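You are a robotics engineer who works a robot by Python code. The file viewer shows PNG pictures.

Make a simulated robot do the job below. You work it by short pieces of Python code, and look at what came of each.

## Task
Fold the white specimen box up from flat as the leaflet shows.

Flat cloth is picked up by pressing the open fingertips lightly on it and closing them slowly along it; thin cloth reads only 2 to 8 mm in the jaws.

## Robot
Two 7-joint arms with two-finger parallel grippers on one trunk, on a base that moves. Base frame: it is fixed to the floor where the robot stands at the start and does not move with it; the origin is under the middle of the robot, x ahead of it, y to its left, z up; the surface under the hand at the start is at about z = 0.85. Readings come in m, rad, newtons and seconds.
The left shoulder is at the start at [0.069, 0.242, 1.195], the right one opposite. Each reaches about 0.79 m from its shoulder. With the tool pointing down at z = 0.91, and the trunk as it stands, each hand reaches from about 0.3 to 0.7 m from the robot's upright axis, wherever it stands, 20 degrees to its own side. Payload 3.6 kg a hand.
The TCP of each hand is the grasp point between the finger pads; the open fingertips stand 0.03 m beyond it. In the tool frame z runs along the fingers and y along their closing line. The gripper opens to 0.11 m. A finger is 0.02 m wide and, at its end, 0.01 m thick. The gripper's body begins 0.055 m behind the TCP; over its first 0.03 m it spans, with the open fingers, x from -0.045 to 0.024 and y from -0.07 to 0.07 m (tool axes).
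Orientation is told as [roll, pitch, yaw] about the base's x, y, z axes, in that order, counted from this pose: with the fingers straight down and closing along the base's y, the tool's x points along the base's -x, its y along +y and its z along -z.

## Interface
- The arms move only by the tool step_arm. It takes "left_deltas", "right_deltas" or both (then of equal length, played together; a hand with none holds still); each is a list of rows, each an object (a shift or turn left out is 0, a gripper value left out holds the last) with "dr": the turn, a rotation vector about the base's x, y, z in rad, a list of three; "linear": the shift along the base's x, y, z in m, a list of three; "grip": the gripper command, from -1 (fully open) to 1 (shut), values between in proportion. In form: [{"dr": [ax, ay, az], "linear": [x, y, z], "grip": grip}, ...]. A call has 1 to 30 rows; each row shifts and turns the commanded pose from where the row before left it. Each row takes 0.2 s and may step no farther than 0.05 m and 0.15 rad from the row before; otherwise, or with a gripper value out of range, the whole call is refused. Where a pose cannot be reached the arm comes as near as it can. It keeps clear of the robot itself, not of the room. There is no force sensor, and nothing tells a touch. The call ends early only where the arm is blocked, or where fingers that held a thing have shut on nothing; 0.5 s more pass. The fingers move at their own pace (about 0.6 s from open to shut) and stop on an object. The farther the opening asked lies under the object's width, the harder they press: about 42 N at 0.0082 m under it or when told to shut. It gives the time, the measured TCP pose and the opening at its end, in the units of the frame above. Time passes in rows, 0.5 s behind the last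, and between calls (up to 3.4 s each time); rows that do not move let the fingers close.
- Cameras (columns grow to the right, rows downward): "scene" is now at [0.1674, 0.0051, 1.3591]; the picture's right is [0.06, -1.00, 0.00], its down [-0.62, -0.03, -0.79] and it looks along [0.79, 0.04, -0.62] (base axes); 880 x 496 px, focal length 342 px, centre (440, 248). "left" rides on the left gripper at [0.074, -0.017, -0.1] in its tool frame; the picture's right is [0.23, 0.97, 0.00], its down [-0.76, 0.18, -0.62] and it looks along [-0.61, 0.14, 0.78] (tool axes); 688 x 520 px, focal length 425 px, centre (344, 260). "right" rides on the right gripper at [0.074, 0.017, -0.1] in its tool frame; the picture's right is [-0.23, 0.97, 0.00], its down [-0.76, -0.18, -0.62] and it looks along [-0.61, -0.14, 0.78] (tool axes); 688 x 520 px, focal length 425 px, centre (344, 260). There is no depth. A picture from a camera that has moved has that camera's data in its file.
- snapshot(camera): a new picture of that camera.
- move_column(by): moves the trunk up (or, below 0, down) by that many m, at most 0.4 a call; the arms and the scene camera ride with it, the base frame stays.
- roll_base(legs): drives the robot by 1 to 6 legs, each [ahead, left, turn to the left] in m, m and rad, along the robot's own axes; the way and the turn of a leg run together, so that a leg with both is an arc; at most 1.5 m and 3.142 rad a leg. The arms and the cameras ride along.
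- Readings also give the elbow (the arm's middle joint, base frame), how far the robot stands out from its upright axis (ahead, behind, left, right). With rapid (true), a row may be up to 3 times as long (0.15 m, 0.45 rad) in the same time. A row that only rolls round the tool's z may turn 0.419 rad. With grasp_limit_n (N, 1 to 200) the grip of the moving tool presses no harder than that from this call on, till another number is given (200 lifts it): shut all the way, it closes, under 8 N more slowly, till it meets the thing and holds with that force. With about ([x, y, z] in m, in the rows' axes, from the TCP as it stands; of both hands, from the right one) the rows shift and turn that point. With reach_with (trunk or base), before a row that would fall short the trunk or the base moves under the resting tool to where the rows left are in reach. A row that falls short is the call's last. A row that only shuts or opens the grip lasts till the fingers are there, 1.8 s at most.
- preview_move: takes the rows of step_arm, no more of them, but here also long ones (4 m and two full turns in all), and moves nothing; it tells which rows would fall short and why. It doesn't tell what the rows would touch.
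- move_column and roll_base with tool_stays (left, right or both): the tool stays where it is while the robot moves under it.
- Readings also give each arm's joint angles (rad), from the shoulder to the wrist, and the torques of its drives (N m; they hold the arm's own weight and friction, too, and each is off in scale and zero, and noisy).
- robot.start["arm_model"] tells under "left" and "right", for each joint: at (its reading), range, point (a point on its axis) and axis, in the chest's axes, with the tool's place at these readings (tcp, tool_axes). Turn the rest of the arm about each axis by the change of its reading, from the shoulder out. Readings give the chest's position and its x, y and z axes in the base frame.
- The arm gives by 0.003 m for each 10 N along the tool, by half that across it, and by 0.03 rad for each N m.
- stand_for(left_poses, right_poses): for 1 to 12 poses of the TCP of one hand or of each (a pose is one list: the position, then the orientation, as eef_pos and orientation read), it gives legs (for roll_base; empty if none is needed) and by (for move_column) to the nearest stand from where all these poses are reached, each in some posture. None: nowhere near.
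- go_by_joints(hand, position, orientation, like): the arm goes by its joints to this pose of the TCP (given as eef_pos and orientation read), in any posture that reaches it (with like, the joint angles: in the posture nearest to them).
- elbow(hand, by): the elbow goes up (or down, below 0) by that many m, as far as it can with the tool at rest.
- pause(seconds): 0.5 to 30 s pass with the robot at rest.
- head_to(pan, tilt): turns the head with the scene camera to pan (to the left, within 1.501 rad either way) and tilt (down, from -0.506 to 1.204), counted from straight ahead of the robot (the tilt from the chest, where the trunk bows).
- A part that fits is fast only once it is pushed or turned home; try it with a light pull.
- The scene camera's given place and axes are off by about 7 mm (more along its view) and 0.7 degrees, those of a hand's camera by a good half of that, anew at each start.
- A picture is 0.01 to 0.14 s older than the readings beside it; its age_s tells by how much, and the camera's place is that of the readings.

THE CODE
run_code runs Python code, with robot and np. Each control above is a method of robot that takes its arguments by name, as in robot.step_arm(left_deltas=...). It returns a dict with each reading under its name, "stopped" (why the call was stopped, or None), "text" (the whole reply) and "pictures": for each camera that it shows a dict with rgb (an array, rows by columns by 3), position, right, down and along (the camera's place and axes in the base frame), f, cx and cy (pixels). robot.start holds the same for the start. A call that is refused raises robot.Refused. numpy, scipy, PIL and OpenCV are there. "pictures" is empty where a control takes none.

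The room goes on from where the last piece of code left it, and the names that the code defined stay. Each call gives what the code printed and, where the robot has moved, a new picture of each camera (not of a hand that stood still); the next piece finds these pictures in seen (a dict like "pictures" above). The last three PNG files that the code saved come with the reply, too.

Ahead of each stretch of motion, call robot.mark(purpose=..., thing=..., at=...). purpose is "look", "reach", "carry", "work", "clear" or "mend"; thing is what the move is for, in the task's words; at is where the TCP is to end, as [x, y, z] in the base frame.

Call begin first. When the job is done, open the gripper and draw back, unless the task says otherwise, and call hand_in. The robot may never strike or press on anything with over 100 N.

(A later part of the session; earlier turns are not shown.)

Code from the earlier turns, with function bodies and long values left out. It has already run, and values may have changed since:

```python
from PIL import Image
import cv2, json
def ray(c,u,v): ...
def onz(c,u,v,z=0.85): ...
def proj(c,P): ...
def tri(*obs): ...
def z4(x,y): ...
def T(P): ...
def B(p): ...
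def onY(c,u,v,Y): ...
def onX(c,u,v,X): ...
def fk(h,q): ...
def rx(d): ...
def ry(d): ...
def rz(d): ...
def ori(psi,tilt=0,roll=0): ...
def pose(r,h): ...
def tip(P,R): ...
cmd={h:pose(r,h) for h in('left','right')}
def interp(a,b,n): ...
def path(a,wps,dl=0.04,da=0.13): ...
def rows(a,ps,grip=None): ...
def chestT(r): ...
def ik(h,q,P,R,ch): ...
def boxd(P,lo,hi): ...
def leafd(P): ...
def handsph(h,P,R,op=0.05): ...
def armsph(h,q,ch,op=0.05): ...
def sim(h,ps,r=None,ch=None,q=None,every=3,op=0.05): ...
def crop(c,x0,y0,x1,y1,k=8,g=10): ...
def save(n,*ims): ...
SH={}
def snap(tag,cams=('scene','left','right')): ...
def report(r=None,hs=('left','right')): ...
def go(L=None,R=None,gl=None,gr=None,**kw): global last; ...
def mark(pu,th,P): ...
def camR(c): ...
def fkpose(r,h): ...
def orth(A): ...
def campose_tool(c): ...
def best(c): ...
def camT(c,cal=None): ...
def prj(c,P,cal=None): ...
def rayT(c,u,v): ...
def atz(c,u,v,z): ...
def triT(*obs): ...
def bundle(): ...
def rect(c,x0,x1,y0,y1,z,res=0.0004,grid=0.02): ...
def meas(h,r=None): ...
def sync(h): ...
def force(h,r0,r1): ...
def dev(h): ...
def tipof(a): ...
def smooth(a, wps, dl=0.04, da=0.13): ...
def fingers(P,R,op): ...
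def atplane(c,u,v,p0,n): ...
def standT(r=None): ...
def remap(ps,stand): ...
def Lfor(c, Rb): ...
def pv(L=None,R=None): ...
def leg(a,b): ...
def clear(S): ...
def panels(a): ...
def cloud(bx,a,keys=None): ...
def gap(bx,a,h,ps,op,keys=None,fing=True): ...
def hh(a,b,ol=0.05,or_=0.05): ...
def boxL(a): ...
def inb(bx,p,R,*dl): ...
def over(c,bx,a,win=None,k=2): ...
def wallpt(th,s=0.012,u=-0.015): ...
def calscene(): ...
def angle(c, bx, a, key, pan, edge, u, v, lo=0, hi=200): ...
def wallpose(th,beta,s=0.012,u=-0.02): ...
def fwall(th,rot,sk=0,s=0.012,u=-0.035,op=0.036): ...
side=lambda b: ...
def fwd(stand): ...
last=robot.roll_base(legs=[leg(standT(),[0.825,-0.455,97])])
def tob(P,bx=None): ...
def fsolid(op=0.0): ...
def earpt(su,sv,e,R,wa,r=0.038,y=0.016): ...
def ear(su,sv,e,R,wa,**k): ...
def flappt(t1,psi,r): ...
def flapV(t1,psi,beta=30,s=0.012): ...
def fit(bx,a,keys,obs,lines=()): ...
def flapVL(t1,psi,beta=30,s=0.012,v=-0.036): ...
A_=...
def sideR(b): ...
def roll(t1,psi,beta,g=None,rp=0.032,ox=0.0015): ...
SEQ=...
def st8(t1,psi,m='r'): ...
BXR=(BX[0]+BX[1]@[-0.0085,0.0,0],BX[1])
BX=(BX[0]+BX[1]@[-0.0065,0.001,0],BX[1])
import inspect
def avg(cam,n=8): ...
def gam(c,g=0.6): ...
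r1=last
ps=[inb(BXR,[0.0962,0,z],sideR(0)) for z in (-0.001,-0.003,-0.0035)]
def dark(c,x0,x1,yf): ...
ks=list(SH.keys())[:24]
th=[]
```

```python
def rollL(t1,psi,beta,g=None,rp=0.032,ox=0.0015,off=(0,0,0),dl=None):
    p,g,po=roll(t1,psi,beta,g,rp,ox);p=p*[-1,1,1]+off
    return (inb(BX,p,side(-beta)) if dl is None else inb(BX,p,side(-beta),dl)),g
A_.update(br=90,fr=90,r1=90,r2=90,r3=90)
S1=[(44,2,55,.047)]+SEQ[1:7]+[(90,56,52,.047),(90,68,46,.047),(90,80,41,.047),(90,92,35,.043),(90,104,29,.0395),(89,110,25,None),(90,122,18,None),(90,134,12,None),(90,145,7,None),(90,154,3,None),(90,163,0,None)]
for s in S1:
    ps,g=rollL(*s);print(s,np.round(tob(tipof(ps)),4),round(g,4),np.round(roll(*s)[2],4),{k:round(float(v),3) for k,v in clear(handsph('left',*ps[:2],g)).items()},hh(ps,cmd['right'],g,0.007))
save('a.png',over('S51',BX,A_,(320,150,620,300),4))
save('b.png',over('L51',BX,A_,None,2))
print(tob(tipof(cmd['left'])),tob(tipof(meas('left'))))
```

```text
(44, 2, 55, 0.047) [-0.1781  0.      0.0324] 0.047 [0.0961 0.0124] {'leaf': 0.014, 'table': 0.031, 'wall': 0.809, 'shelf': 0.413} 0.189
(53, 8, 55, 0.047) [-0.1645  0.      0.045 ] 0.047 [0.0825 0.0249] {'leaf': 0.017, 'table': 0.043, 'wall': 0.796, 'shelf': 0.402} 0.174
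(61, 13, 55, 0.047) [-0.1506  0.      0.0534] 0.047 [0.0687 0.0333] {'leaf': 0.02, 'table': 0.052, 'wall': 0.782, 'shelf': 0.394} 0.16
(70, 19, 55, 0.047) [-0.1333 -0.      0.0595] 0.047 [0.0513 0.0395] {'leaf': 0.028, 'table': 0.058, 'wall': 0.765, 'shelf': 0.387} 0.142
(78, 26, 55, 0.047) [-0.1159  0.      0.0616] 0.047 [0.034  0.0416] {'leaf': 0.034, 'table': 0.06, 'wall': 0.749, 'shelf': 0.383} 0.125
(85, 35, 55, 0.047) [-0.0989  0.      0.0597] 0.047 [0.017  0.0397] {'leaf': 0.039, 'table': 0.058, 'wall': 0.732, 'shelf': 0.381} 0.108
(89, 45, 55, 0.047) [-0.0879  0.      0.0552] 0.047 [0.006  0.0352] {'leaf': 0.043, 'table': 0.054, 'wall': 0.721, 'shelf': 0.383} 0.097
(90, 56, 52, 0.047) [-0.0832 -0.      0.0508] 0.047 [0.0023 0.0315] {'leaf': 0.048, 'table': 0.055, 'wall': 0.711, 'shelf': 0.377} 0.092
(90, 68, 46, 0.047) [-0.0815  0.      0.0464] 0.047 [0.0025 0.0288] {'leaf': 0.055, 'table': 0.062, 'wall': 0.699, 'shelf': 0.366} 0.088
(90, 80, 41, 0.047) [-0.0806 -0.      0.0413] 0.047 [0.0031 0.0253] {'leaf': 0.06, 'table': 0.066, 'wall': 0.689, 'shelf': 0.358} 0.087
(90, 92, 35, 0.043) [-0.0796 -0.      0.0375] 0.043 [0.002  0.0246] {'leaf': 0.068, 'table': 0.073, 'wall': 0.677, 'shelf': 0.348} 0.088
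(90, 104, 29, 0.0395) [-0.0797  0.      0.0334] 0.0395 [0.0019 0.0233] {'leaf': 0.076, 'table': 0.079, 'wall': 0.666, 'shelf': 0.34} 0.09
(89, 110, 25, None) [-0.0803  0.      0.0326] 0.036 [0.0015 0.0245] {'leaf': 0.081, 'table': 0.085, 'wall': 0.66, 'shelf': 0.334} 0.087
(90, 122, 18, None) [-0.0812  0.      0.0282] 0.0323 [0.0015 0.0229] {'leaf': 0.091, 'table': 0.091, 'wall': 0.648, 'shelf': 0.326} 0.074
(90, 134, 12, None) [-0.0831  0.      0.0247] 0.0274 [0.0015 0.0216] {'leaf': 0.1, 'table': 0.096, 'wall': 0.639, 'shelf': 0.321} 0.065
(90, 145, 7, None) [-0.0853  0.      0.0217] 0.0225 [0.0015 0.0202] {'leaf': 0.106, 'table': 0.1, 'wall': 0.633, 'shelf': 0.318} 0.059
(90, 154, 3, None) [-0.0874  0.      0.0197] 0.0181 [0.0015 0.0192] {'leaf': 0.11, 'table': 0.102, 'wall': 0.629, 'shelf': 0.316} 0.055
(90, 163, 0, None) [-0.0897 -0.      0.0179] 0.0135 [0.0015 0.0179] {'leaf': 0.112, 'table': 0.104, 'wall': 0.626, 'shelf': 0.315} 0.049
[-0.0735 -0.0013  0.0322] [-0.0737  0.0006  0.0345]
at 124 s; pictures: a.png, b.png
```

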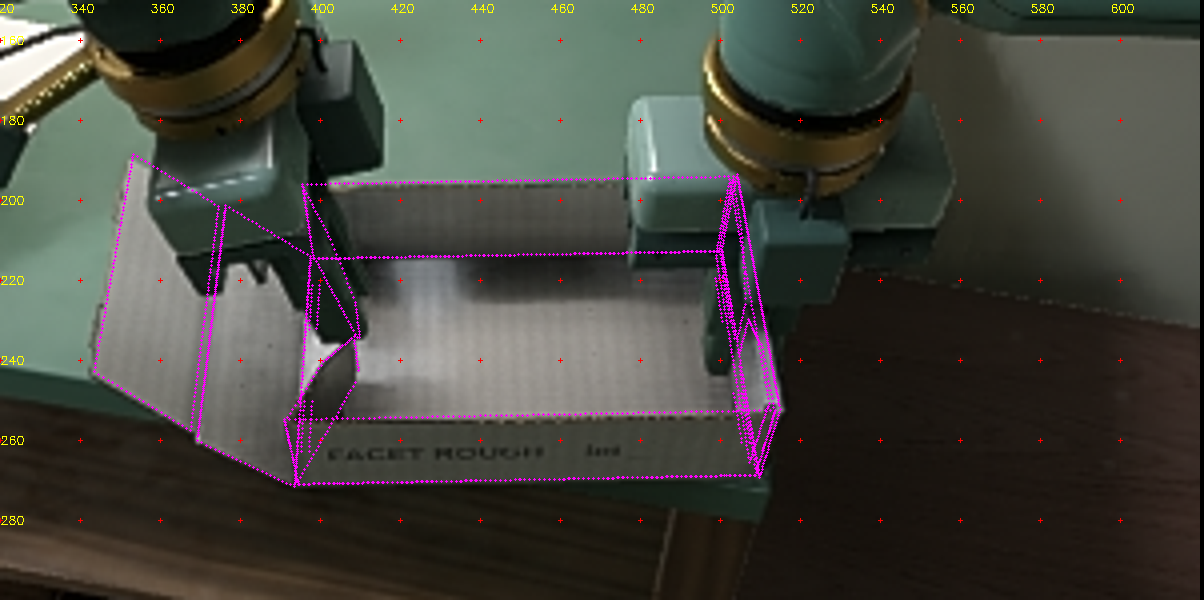

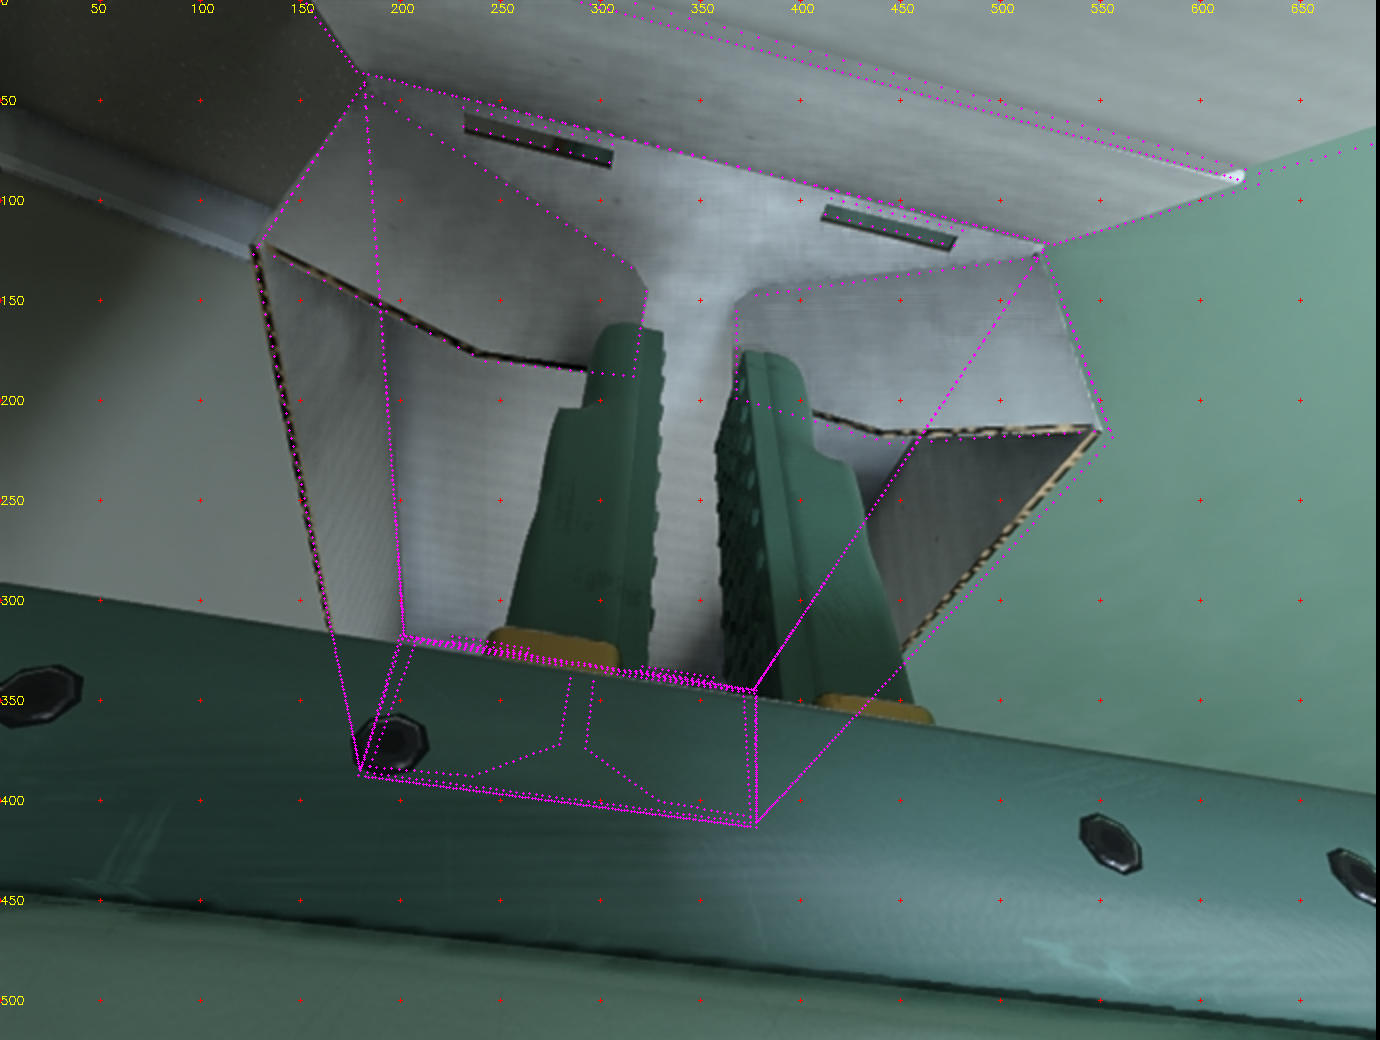

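```python
def sideL(b,lean=0,yaw=90): return ry(-b)@rx(lean)@ori(yaw,0)
def rollL(t1,psi,beta,g=None,rp=0.032,ox=0.0015,off=(0,0,0),lean=0,dl=None):
    p,g,po=roll(t1,psi,beta,g,rp,ox);p=p*[-1,1,1]+off
    return (inb(BX,p,sideL(beta,lean)) if dl is None else inb(BX,p,sideL(beta,lean),dl)),g
print(np.round(BX[1].T@cmd['left'][1],3));print(np.round(sideL(14,0,0),3));print(np.round(sideL(52,12),3))
W=[inb(BX,[-0.082,-0.001,0.045],sideL(14,0,0),0.015),inb(BX,[-0.095,-0.002,0.07],sideL(16,2,8)),inb(BX,[-0.135,-0.008,0.098],sideL(28,8,45)),inb(BX,[-0.188,-0.012,0.088],sideL(42,12,78)),inb(BX,[-0.207,-0.012,0.057],sideL(50,12,90)),rollL(44,2,52,.047,off=(-0.012,-0.012,-0.001),lean=12)[0]]
psL=smooth(cmd['left'],W,da=0.14);print(len(psL))
a2=dict(A_,fl=85,bl=85)
for i,p in enumerate(psL):
    g=0.0115 if i<8 else 0.047
    print(i,np.round(tob(tipof(p)),3),gap(BX,a2,'left',p,g,keys=['l1','l2','l3']),gap(BX,a2,'left',p,g,keys=['fl','bl']),{k:round(float(v),3) for k,v in clear(handsph('left',*p[:2],g)).items()})
print(pv(L=psL));q_=sim('left',psL)
```

```text
[[-0.97  -0.     0.242]
 [-0.     1.     0.   ]
 [-0.242  0.    -0.97 ]]
[[-0.97   0.     0.242]
 [ 0.     1.     0.   ]
 [-0.242  0.    -0.97 ]]
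[[ 0.164 -0.616  0.771]
 [-0.978  0.     0.208]
 [-0.128 -0.788 -0.602]]
15
0 [-0.081 -0.001  0.044] 0.033 0.008 {'leaf': 0.115, 'table': 0.123, 'wall': 0.651, 'shelf': 0.312}
1 [-0.093 -0.002  0.068] 0.039 0.023 {'leaf': 0.113, 'table': 0.145, 'wall': 0.659, 'shelf': 0.309}
2 [-0.103 -0.003  0.078] 0.036 0.033 {'leaf': 0.103, 'table': 0.151, 'wall': 0.666, 'shelf': 0.312}
3 [-0.11  -0.004  0.086] 0.034 0.042 {'leaf': 0.096, 'table': 0.155, 'wall': 0.674, 'shelf': 0.316}
4 [-0.117 -0.005  0.092] 0.031 0.05 {'leaf': 0.093, 'table': 0.156, 'wall': 0.682, 'shelf': 0.323}
5 [-0.124 -0.007  0.096] 0.027 0.056 {'leaf': 0.093, 'table': 0.155, 'wall': 0.69, 'shelf': 0.331}
6 [-0.132 -0.008  0.098] 0.022 0.061 {'leaf': 0.089, 'table': 0.152, 'wall': 0.701, 'shelf': 0.341}
7 [-0.141 -0.009  0.098] 0.016 0.066 {'leaf': 0.079, 'table': 0.145, 'wall': 0.715, 'shelf': 0.35}
8 [-0.152 -0.01   0.097] 0.015 0.069 {'leaf': 0.071, 'table': 0.138, 'wall': 0.733, 'shelf': 0.36}
9 [-0.164 -0.011  0.095] 0.022 0.075 {'leaf': 0.069, 'table': 0.131, 'wall': 0.752, 'shelf': 0.371}
10 [-0.175 -0.011  0.092] 0.028 0.082 {'leaf': 0.071, 'table': 0.125, 'wall': 0.769, 'shelf': 0.384}
11 [-0.186 -0.012  0.089] 0.027 0.088 {'leaf': 0.077, 'table': 0.12, 'wall': 0.782, 'shelf': 0.397}
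12 [-0.197 -0.012  0.081] 0.027 0.094 {'leaf': 0.076, 'table': 0.106, 'wall': 0.799, 'shelf': 0.411}
13 [-0.206 -0.012  0.062] 0.024 0.095 {'leaf': 0.07, 'table': 0.079, 'wall': 0.815, 'shelf': 0.431}
14 [-0.191 -0.012  0.032] 0.016 0.073 {'leaf': 0.05, 'table': 0.043, 'wall': 0.806, 'shelf': 0.453}
every row is in reach
0 [ 1.31  0.59 -1.31  1.7   1.87 -1.7   0.11] err 0.0002 elb [ 0.4  -0.17  1.1 ] {'leaf': 0.115, 'table': 0.123, 'wall': 0.651, 'shelf': 0.312}
3 [ 1.33  0.76 -1.25  1.86  1.9  -1.6   0.42] err 0.0000 elb [ 0.35 -0.21  1.12] {'leaf': 0.096, 'table': 0.155, 'wall': 0.674, 'shelf': 0.316}
6 [ 1.27  0.91 -1.2   1.97  1.85 -1.43  0.7 ] err 0.0000 elb [ 0.32 -0.24  1.12] {'leaf': 0.089, 'table': 0.152, 'wall': 0.701, 'shelf': 0.341}
9 [ 1.15  1.08 -1.13  2.    1.88 -1.19  0.81] err 0.0000 elb [ 0.3  -0.29  1.12] {'leaf': 0.069, 'table': 0.131, 'wall': 0.714, 'shelf': 0.371}
12 [ 0.99  1.22 -1.09  1.97  2.01 -0.92  0.79] err 0.0000 elb [ 0.28 -0.34  1.12] {'leaf': 0.076, 'table': 0.106, 'wall': 0.714, 'shelf': 0.411}
14 [ 0.83  1.17 -1.08  1.85  2.14 -0.75  0.58] err 0.0000 elb [ 0.29 -0.34  1.09] {'leaf': 0.05, 'table': 0.043, 'wall': 0.714, 'shelf': 0.453}
at 124 s; pictures: scene
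```

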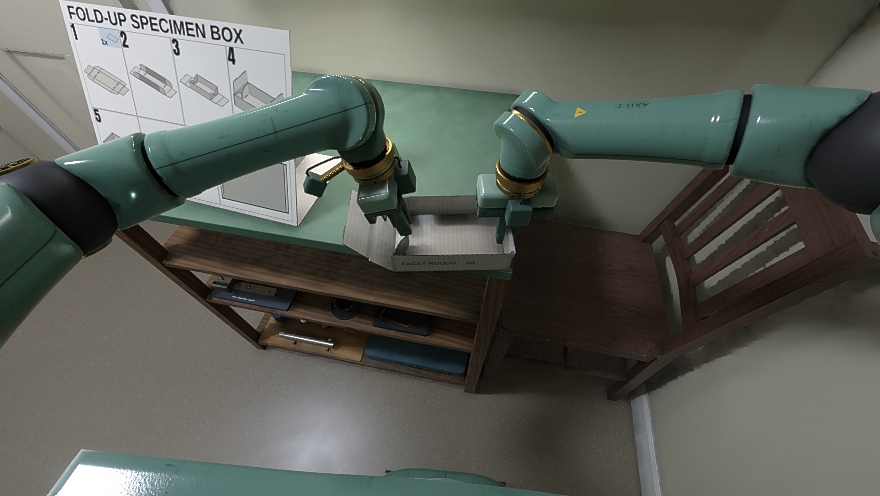

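```python
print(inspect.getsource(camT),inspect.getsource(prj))
def camprj(h,ps,P):
    s=-1 if h=='left' else 1
    o=ps[0]+ps[1]@np.array([0.074,s*0.017,-0.1]);Rc=ps[1]@np.array([[-s*0.23,0.97,0],[-0.76,-s*0.18,-0.62],[-0.61,-s*0.14,0.78]]).T
    q=(np.array(P)-o)@Rc;return np.c_[344+425*q[:,0]/q[:,2],260+425*q[:,1]/q[:,2],q[:,2]]
tabs=BX[0]+np.array([[0.09,-0.033,0],[0.09,0.033,0]])@BX[1].T
for i,p in enumerate(psL):
    q=camprj('left',p,tabs);print(i,np.round(q,2).tolist(),np.round(291+0.155*q[:,0]-q[:,1]))
```

```text
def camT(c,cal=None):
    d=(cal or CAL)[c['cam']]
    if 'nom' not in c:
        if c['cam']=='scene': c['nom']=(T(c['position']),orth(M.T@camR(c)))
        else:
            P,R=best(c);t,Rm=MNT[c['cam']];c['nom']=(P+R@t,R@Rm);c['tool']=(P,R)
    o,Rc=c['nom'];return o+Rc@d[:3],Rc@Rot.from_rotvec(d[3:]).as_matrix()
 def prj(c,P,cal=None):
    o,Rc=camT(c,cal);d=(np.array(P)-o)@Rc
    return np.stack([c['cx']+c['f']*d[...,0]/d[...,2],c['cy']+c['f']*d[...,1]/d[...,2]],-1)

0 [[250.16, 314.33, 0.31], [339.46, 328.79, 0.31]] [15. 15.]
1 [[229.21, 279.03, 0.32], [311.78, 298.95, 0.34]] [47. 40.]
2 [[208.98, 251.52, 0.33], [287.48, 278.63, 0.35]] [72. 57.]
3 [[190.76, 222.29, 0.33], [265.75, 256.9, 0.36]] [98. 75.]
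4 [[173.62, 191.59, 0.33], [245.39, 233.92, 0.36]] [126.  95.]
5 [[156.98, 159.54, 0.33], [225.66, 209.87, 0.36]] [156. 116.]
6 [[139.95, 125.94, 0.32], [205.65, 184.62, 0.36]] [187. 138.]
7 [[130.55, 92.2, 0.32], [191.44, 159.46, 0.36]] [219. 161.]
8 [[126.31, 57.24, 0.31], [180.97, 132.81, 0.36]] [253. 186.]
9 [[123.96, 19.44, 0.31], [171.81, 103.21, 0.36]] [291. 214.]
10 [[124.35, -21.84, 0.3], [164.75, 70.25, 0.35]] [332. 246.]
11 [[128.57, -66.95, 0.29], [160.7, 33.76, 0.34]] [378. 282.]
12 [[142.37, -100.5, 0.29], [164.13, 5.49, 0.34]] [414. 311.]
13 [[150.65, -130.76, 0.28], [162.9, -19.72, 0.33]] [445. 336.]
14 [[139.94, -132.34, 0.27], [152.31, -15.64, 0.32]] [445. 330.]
at 124 s; pictures: none, as the robot has not moved
```

```python
mark('reach','left end flap of the box',psL[-1][0])
go(L=psL,R=[inb(BXR,[0.0960,0,-0.0015],sideR(0))],gl={8:0.047},gr={0:0.0},grasp_limit_n=20)
dev('left');dev('right')
snap(52)
A_.update(fl=85,bl=85)
save('a.png',over('S52',BX,A_,(280,150,580,300),4))
save('b.png',over('L52',BX,A_,None,2))
save('c.png',crop(SH['S52'],330,170,530,290,6,50))
```

```text
t 127.7 stopped None chest [ 0.8177 -0.4009  1.1989]
left tip [ 0.5582 -0.0045  0.8834] dev mm [-0.5 -0.2 -0.9] rot [ 0.    -0.002 -0.003] op 0.0473
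   q [0.829, 1.168, -1.075, 1.843, 2.149, -0.759, 0.578] tq [12.27, 6.49, 9.5, 4.37, 0.34, 0.68, 0.04] elb [ 0.29 -0.34  1.09] {'leaf': 0.049, 'table': 0.042, 'wall': 0.714, 'shelf': 0.452}
right tip [0.835  0.0699 0.8516] dev mm [ 0.8 -0.8  1.1] rot [ 0.001  0.001 -0.002] op 0.0058
   q [1.639, 0.3, -1.876, 1.424, -2.014, 1.468, 0.607] tq [13.56, 0.39, 6.03, -0.44, -0.34, -0.02, -0.05] elb [ 1.08 -0.04  1.17] {'leaf': 0.292, 'table': 0.087, 'wall': 0.206, 'shelf': 0.298}
   left best tip [ 0.5572 -0.003   0.8842] dev [-1.4  1.2 -0.1]
   right best tip [0.8344 0.0697 0.8524] dev [ 0.2 -1.   1.9]
at 128 s; pictures: scene, left, a.png, b.png, c.png
```

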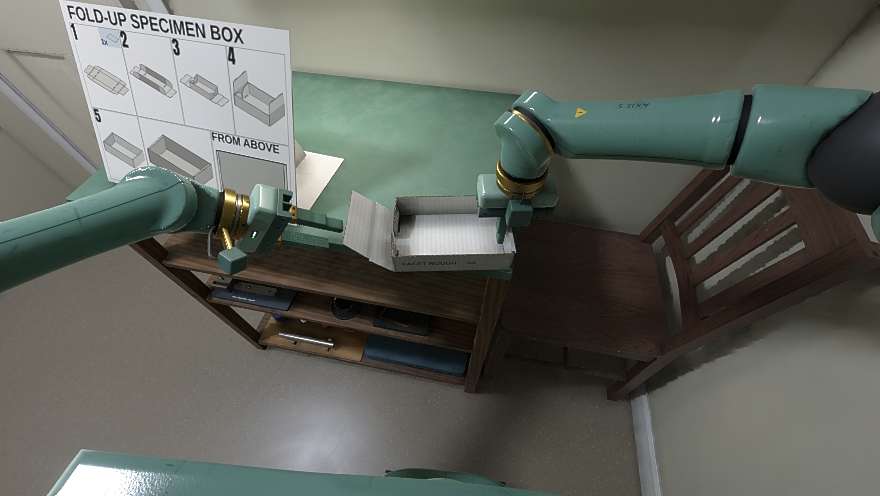

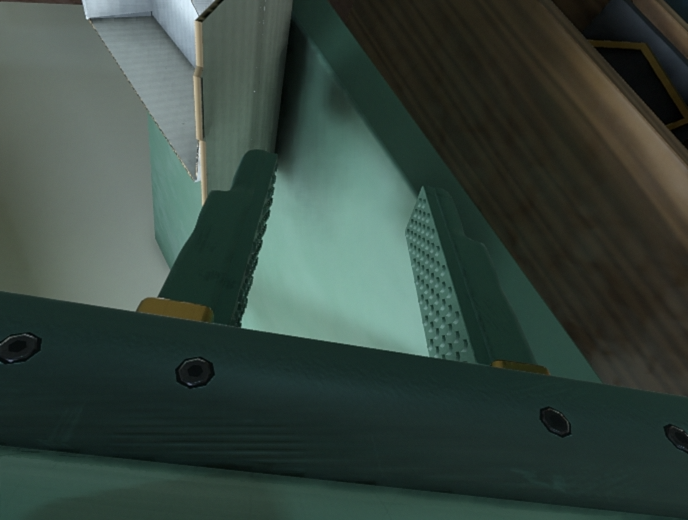

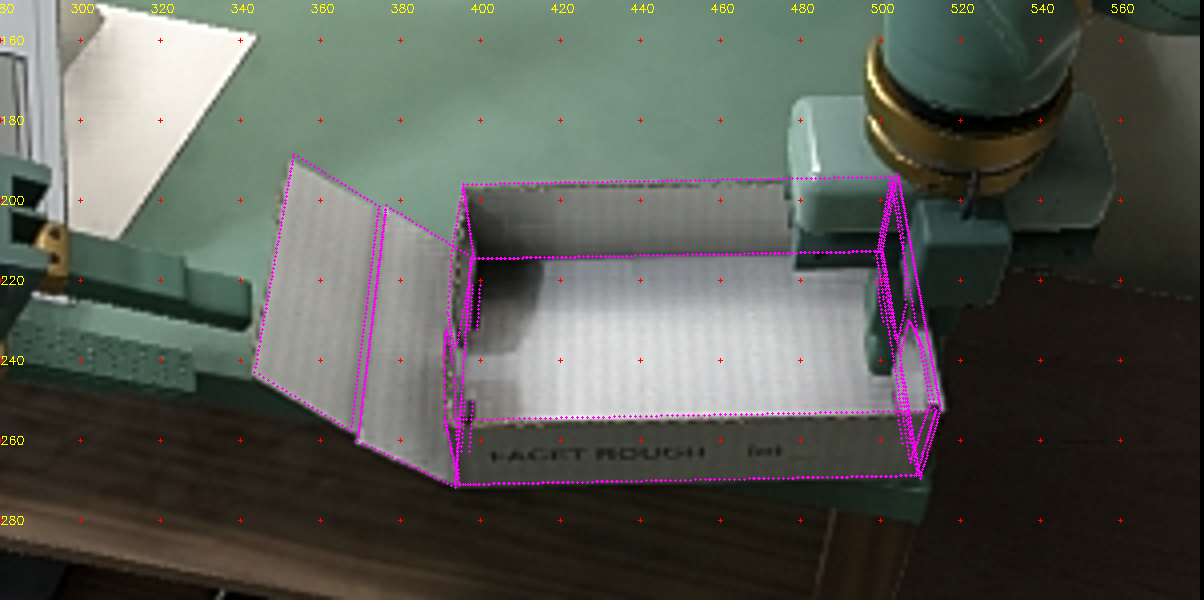

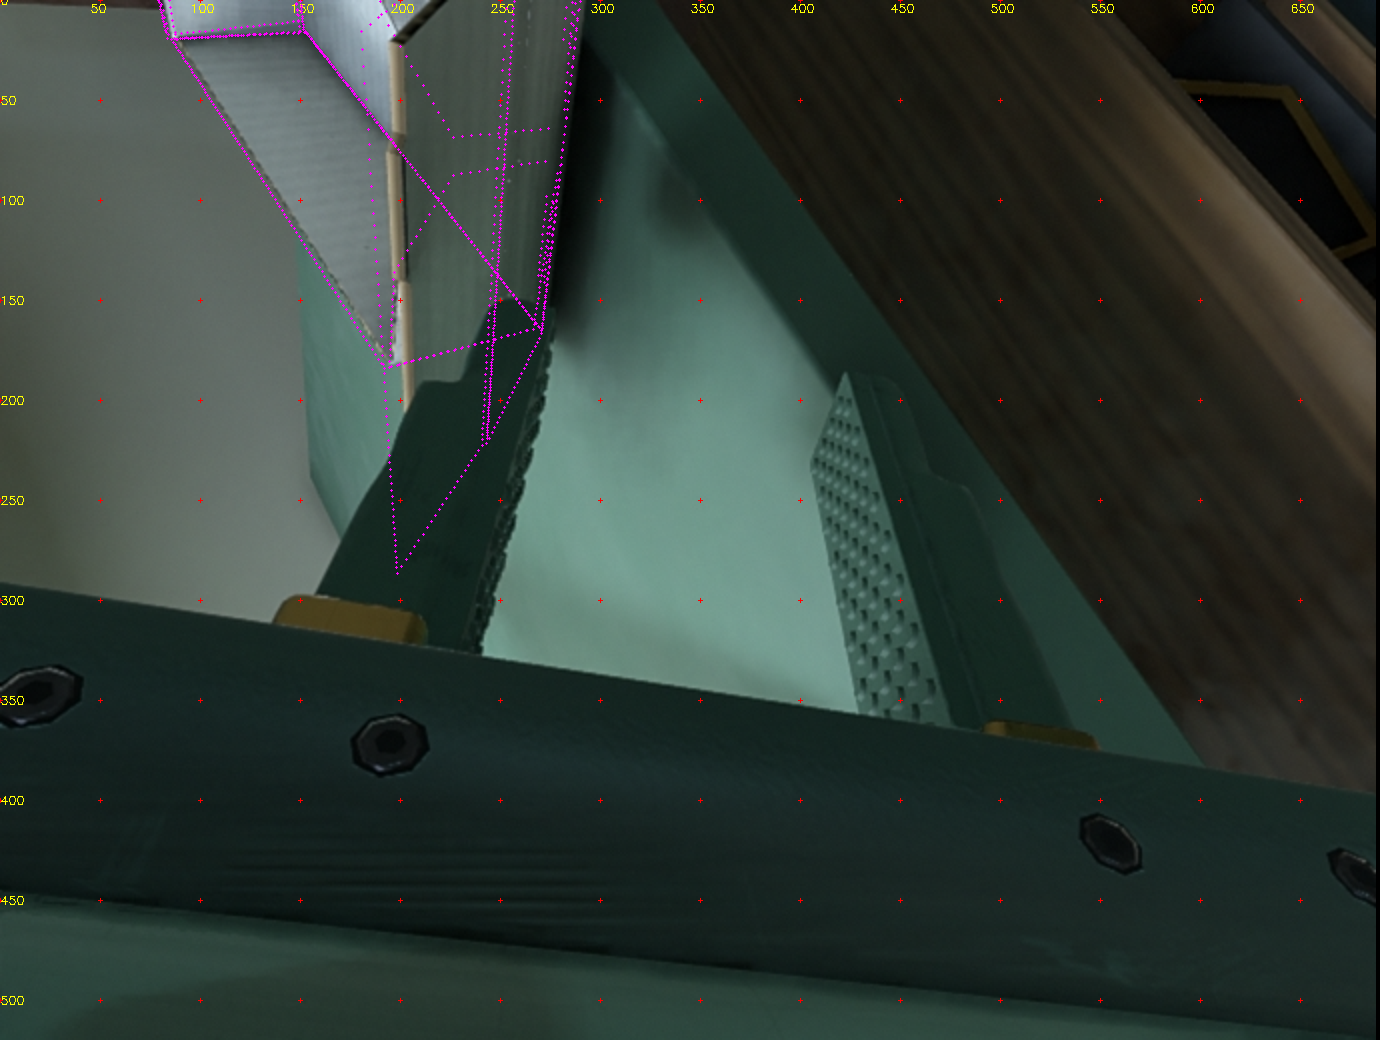

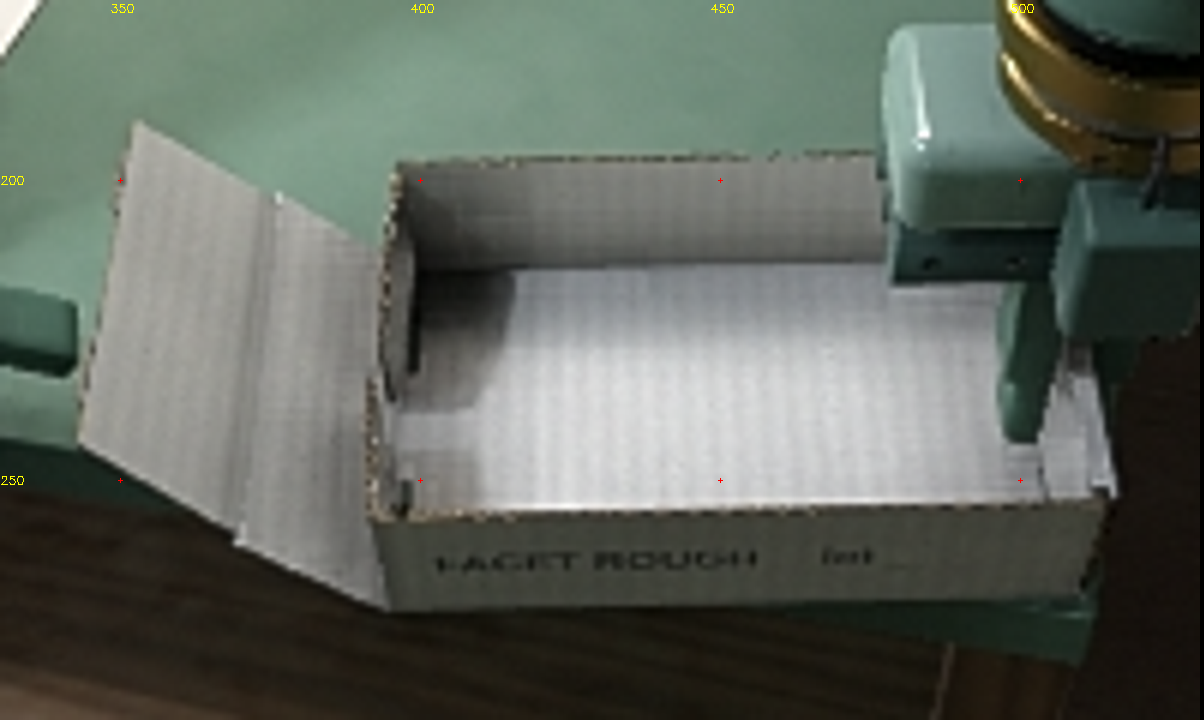

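```python
S1=[(44,2,52,.047),(53,8,53,.047),(61,13,54,.047)]+SEQ[3:7]+[(90,56,52,.047),(90,68,46,.047),(90,80,41,.047)]
ln=[12,11,10,8,6,4,2,0.5,0,0]
psL=[rollL(*s,off=(-0.0005,-0.001*l,0),lean=l)[0] for s,l in zip(S1,ln)]
q_=sim('left',psL,every=2)
mark('work','left end of the box: up, and its inner wall over the ears',psL[-1][0])
r0=last
go(L=psL)
dev('left');dev('right');print(force('right',r0,last))
snap(53)
A_=st8(90,80,'l')
save('a.png',over('S53',BX,A_,(320,150,560,290),5))
save('b.png',over('L53',BX,A_,None,2))
```

```text
0 [ 0.85  1.15 -1.1   1.86  2.09 -0.74  0.64] err 0.0000 elb [ 0.29 -0.34  1.09] {'leaf': 0.047, 'table': 0.043, 'wall': 0.714, 'shelf': 0.45}
2 [ 0.91  1.1  -1.1   1.87  2.09 -0.78  0.72] err 0.0000 elb [ 0.3  -0.32  1.09] {'leaf': 0.045, 'table': 0.057, 'wall': 0.714, 'shelf': 0.429}
4 [ 0.98  0.99 -1.13  1.82  2.11 -0.87  0.79] err 0.0000 elb [ 0.31 -0.29  1.08] {'leaf': 0.049, 'table': 0.061, 'wall': 0.714, 'shelf': 0.405}
6 [ 1.02  0.89 -1.15  1.73  2.15 -0.94  0.8 ] err 0.0000 elb [ 0.33 -0.26  1.07] {'leaf': 0.047, 'table': 0.054, 'wall': 0.714, 'shelf': 0.39}
8 [ 1.14  0.83 -1.26  1.71  2.04 -1.05  1.  ] err 0.0000 elb [ 0.34 -0.24  1.08] {'leaf': 0.054, 'table': 0.062, 'wall': 0.7, 'shelf': 0.366}
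9 [ 1.2   0.81 -1.31  1.72  1.98 -1.1   1.11] err 0.0000 elb [ 0.35 -0.23  1.09] {'leaf': 0.06, 'table': 0.066, 'wall': 0.69, 'shelf': 0.358}
t 130.3 stopped None chest [ 0.818  -0.4009  1.1989]
left tip [0.6616 0.0343 0.8946] dev mm [-1.8  2.1  1.3] rot [-0.003 -0.     0.003] op 0.0475
   q [1.187, 0.81, -1.288, 1.717, 1.979, -1.114, 1.114] tq [16.26, 1.68, 9.02, 3.59, 0.16, 0.32, -0.03] elb [ 0.35 -0.23  1.09] {'leaf': 0.058, 'table': 0.067, 'wall': 0.692, 'shelf': 0.357}
   left best tip [0.661  0.0338 0.895 ] dev [-2.4  1.5  1.7]
   right best tip [0.8343 0.0703 0.8528] dev [ 0.1 -0.4  2.3]
[1.352  0.073  0.7526]
at 130 s; pictures: scene, left, a.png, b.png
```

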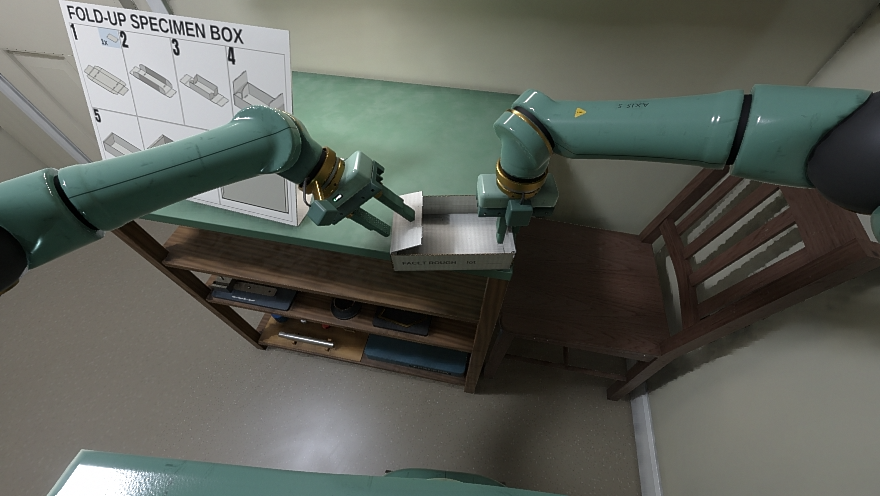

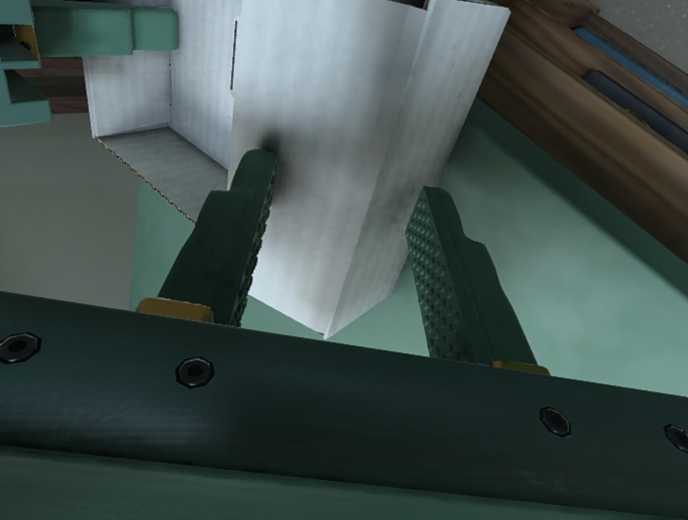

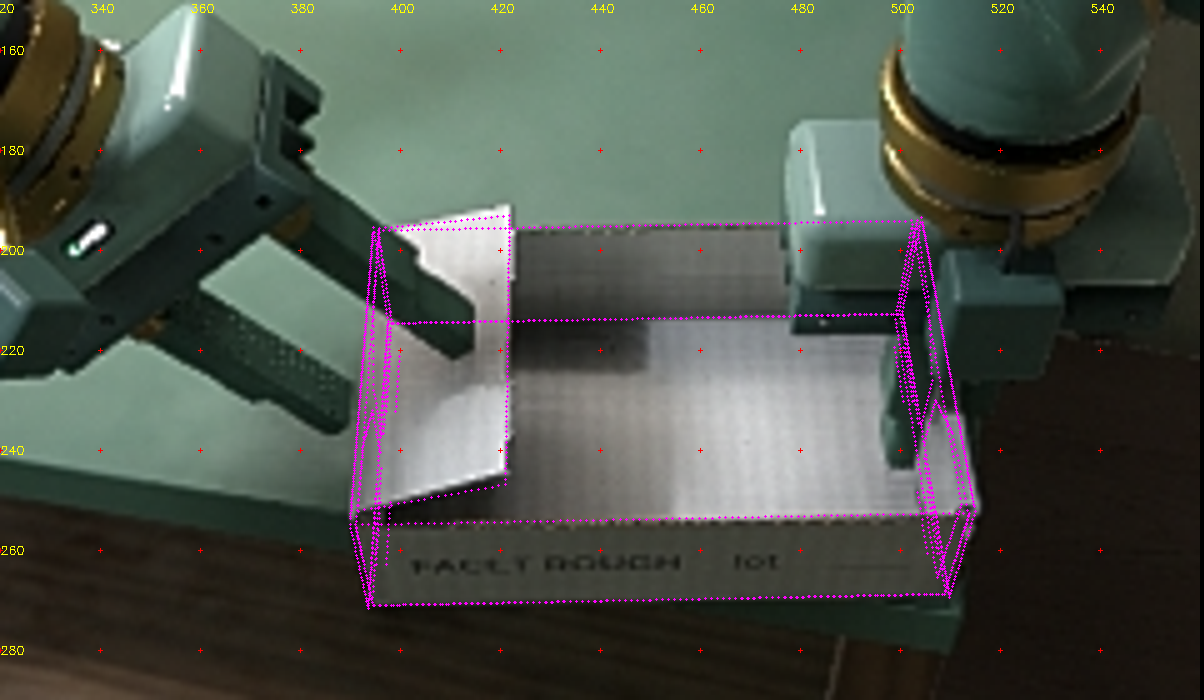

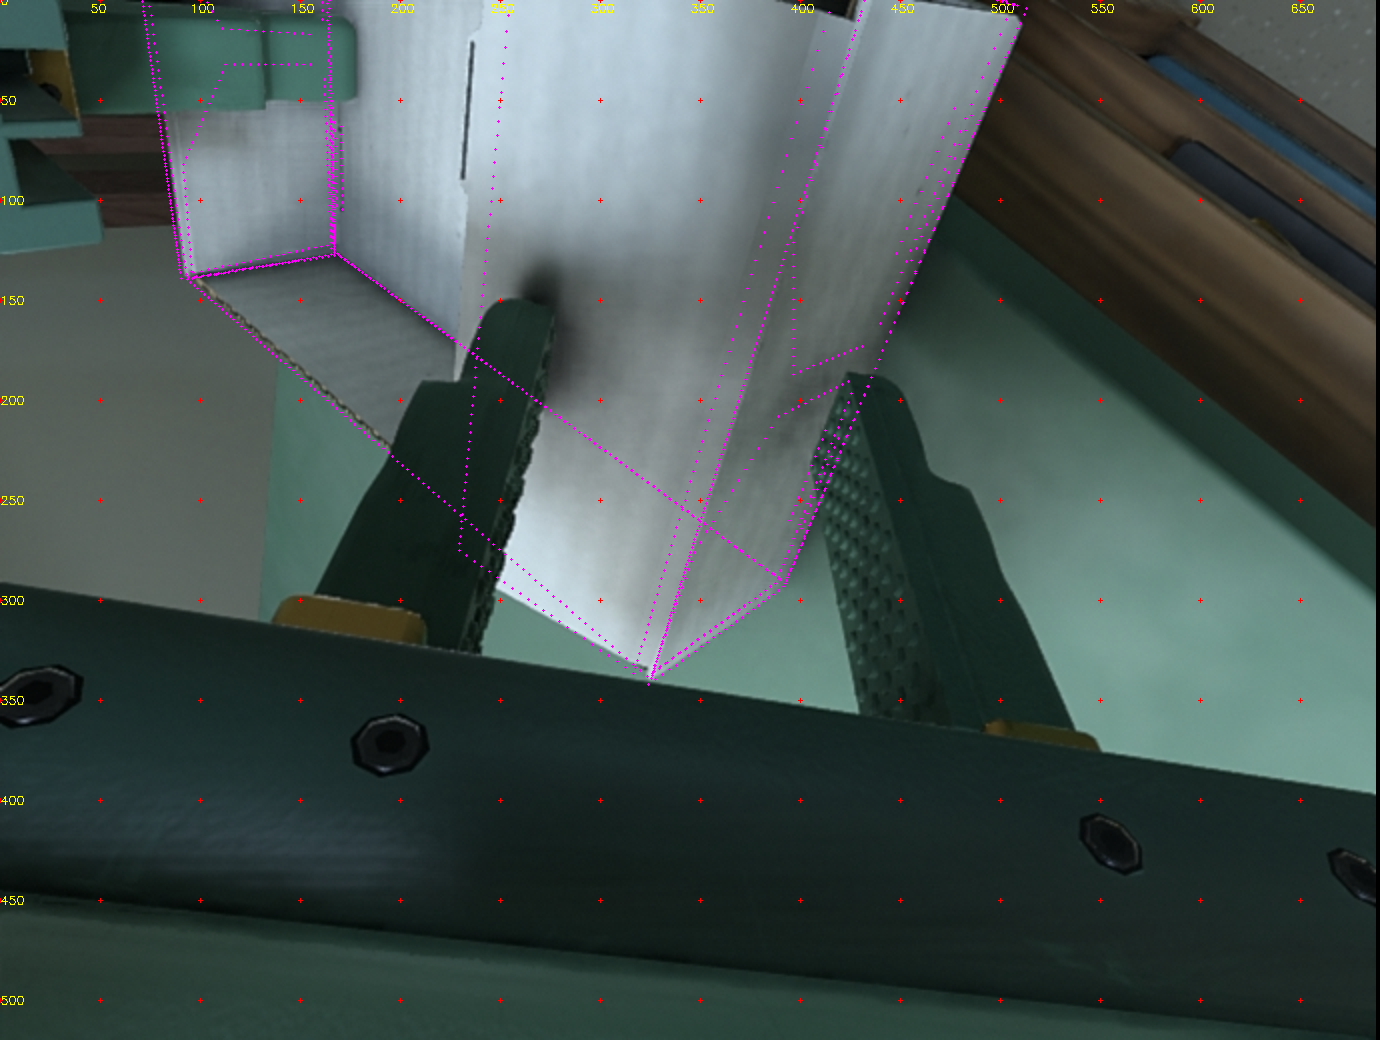

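```python
SH['L53']=avg('left',12)
save('a.png',crop(SH['L53'],140,40,200,135,10,10),crop(SH['L53'],205,10,265,105,10,10))
save('b.png',crop(SH['L53'],390,0,450,40,10,10),crop(SH['L53'],295,305,355,345,10,10))
```

```text
at 130 s; pictures: a.png, b.png
```

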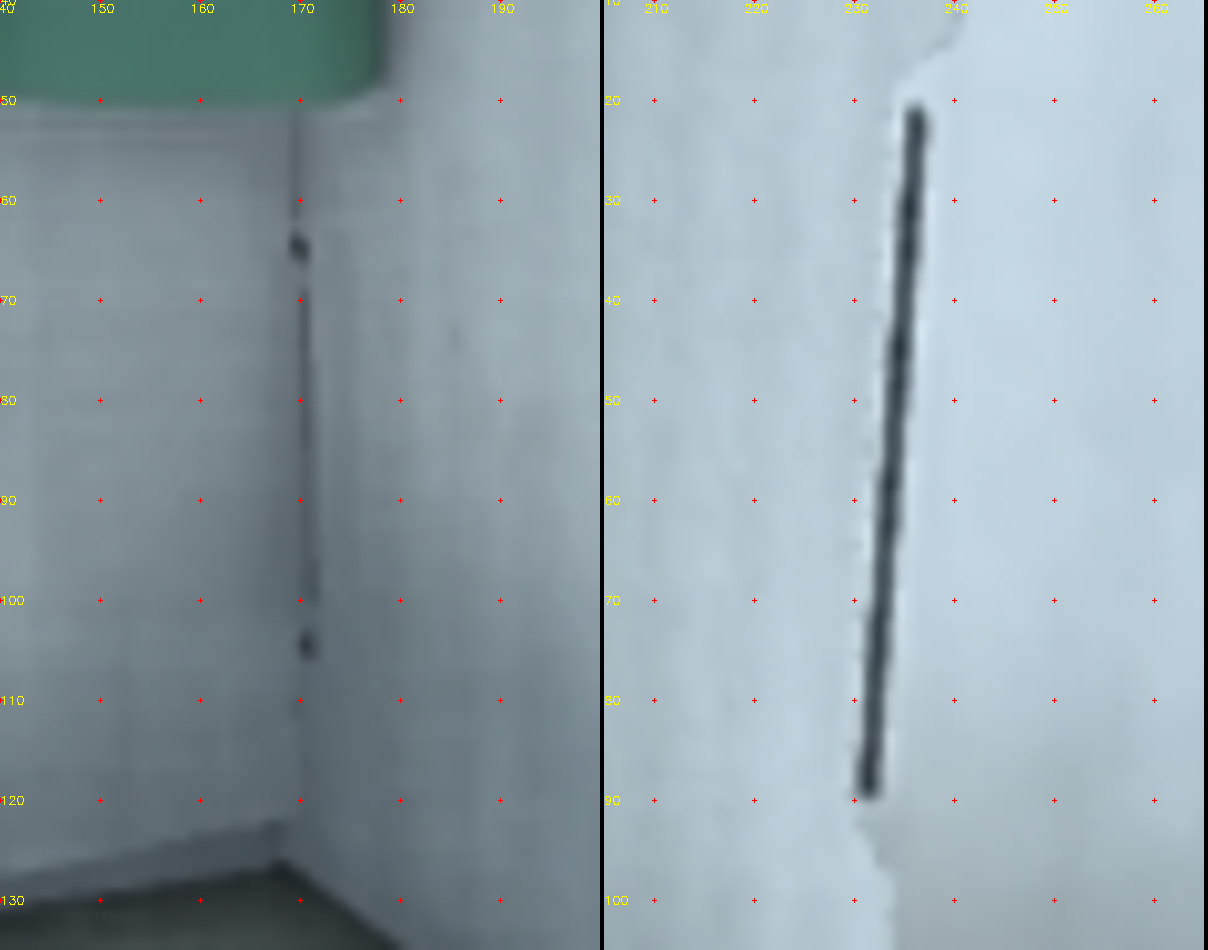

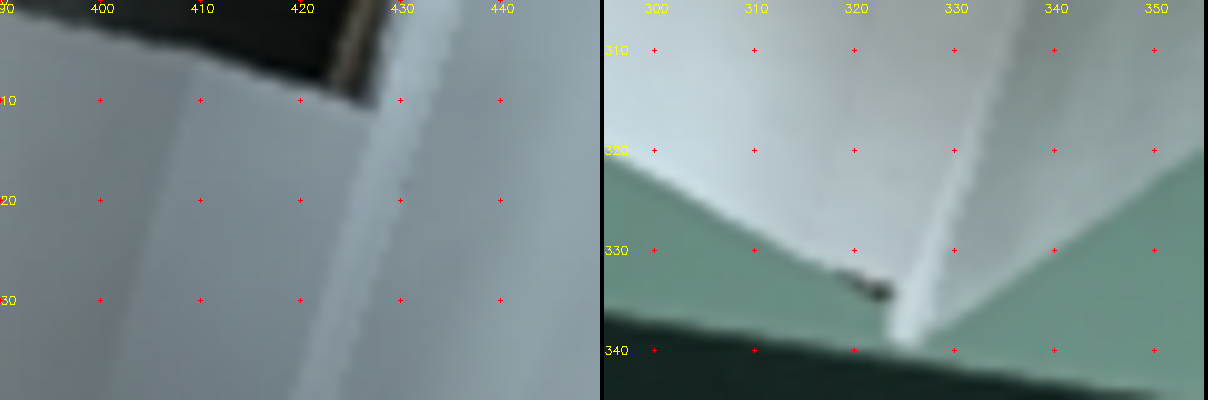

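```python
S2=[(92,35,.032,.002),(104,29,.033,.002),(116,22,.035,.002),(127,16,.037,.002),(137,10,.039,.002),(146,4.5,.041,.002),(153,0.5,.042,.0022),(159,-2,.043,.003)]
o_=[rollL(90,p,b,None,rp,ox) for p,b,rp,ox in S2];psL=[x[0] for x in o_];gs=[x[1] for x in o_]
for p,g in o_: print(np.round(tob(tipof(p)),4),round(g,4),hh(p,cmd['right'],g,0.006))
q_=sim('left',psL,every=2)
```

```text
[-0.0796 -0.      0.0375] 0.043 0.088
[-0.0793  0.      0.0328] 0.0407 0.089
[-0.0794  0.      0.0279] 0.0381 0.08
[-0.0802  0.      0.0229] 0.0351 0.069
[-0.0815 -0.      0.0184] 0.0314 0.061
[-0.0833 -0.      0.0142] 0.0275 0.053
[-0.0853 -0.      0.0115] 0.0238 0.046
[-0.0875 -0.      0.009 ] 0.0211 0.038
0 [ 1.25  0.77 -1.35  1.72  1.91 -1.18  1.24] err 0.0000 elb [ 0.35 -0.21  1.09] {'leaf': 0.068, 'table': 0.073, 'wall': 0.677, 'shelf': 0.348}
2 [ 1.37  0.67 -1.47  1.7   1.85 -1.36  1.48] err 0.0000 elb [ 0.38 -0.18  1.11] {'leaf': 0.086, 'table': 0.085, 'wall': 0.653, 'shelf': 0.332}
4 [ 1.46  0.56 -1.58  1.65  1.86 -1.53  1.65] err 0.0000 elb [ 0.4  -0.16  1.13] {'leaf': 0.104, 'table': 0.093, 'wall': 0.634, 'shelf': 0.322}
6 [ 1.51  0.46 -1.66  1.58  1.9  -1.67  1.76] err 0.0000 elb [ 0.43 -0.14  1.14] {'leaf': 0.115, 'table': 0.097, 'wall': 0.623, 'shelf': 0.319}
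7 [ 1.53  0.43 -1.69  1.57  1.91 -1.7   1.78] err 0.0000 elb [ 0.44 -0.14  1.14] {'leaf': 0.116, 'table': 0.093, 'wall': 0.617, 'shelf': 0.319}
at 130 s; pictures: none, as the robot has not moved
```

```python
gs=[.044,.0408,.0377,.0346,.0314,.0277,.0243,.0211]
psL=[rollL(90,p,b,g,rp,ox)[0] for (p,b,rp,ox),g in zip(S2,gs)]
print(pv(L=psL))
mark('work','left inner wall of the box: roll it down',psL[1][0])
r1=last
go(L=psL[:2],gl={0:gs[0],1:gs[1]},grasp_limit_n=18)
dev('left');dev('right');print(force('right',r0,last))
snap(54)
A_=st8(90,104,'l')
save('a.png',over('S54',BX,A_,(320,150,560,290),5))
save('b.png',over('L54',BX,A_,None,2))
```

```text
every row is in reach
t 131.0 stopped None chest [ 0.8182 -0.4008  1.1989]
left tip [0.6634 0.0334 0.885 ] dev mm [-1.9  0.6  0.1] rot [ 0.    -0.006  0.005] op 0.0406
   q [1.304, 0.735, -1.396, 1.723, 1.88, -1.262, 1.354] tq [17.47, 1.46, 8.51, 3.74, 0.24, 0.2, -0.05] elb [ 0.36 -0.2   1.1 ] {'leaf': 0.075, 'table': 0.08, 'wall': 0.668, 'shelf': 0.34}
   left best tip [0.6633 0.033  0.8859] dev [-1.9  0.3  1. ]
   right best tip [0.8343 0.0704 0.8527] dev [ 0.  -0.3  2.2]
[ 1.569  -0.6366  0.8255]
at 131 s; pictures: scene, left, a.png, b.png
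```

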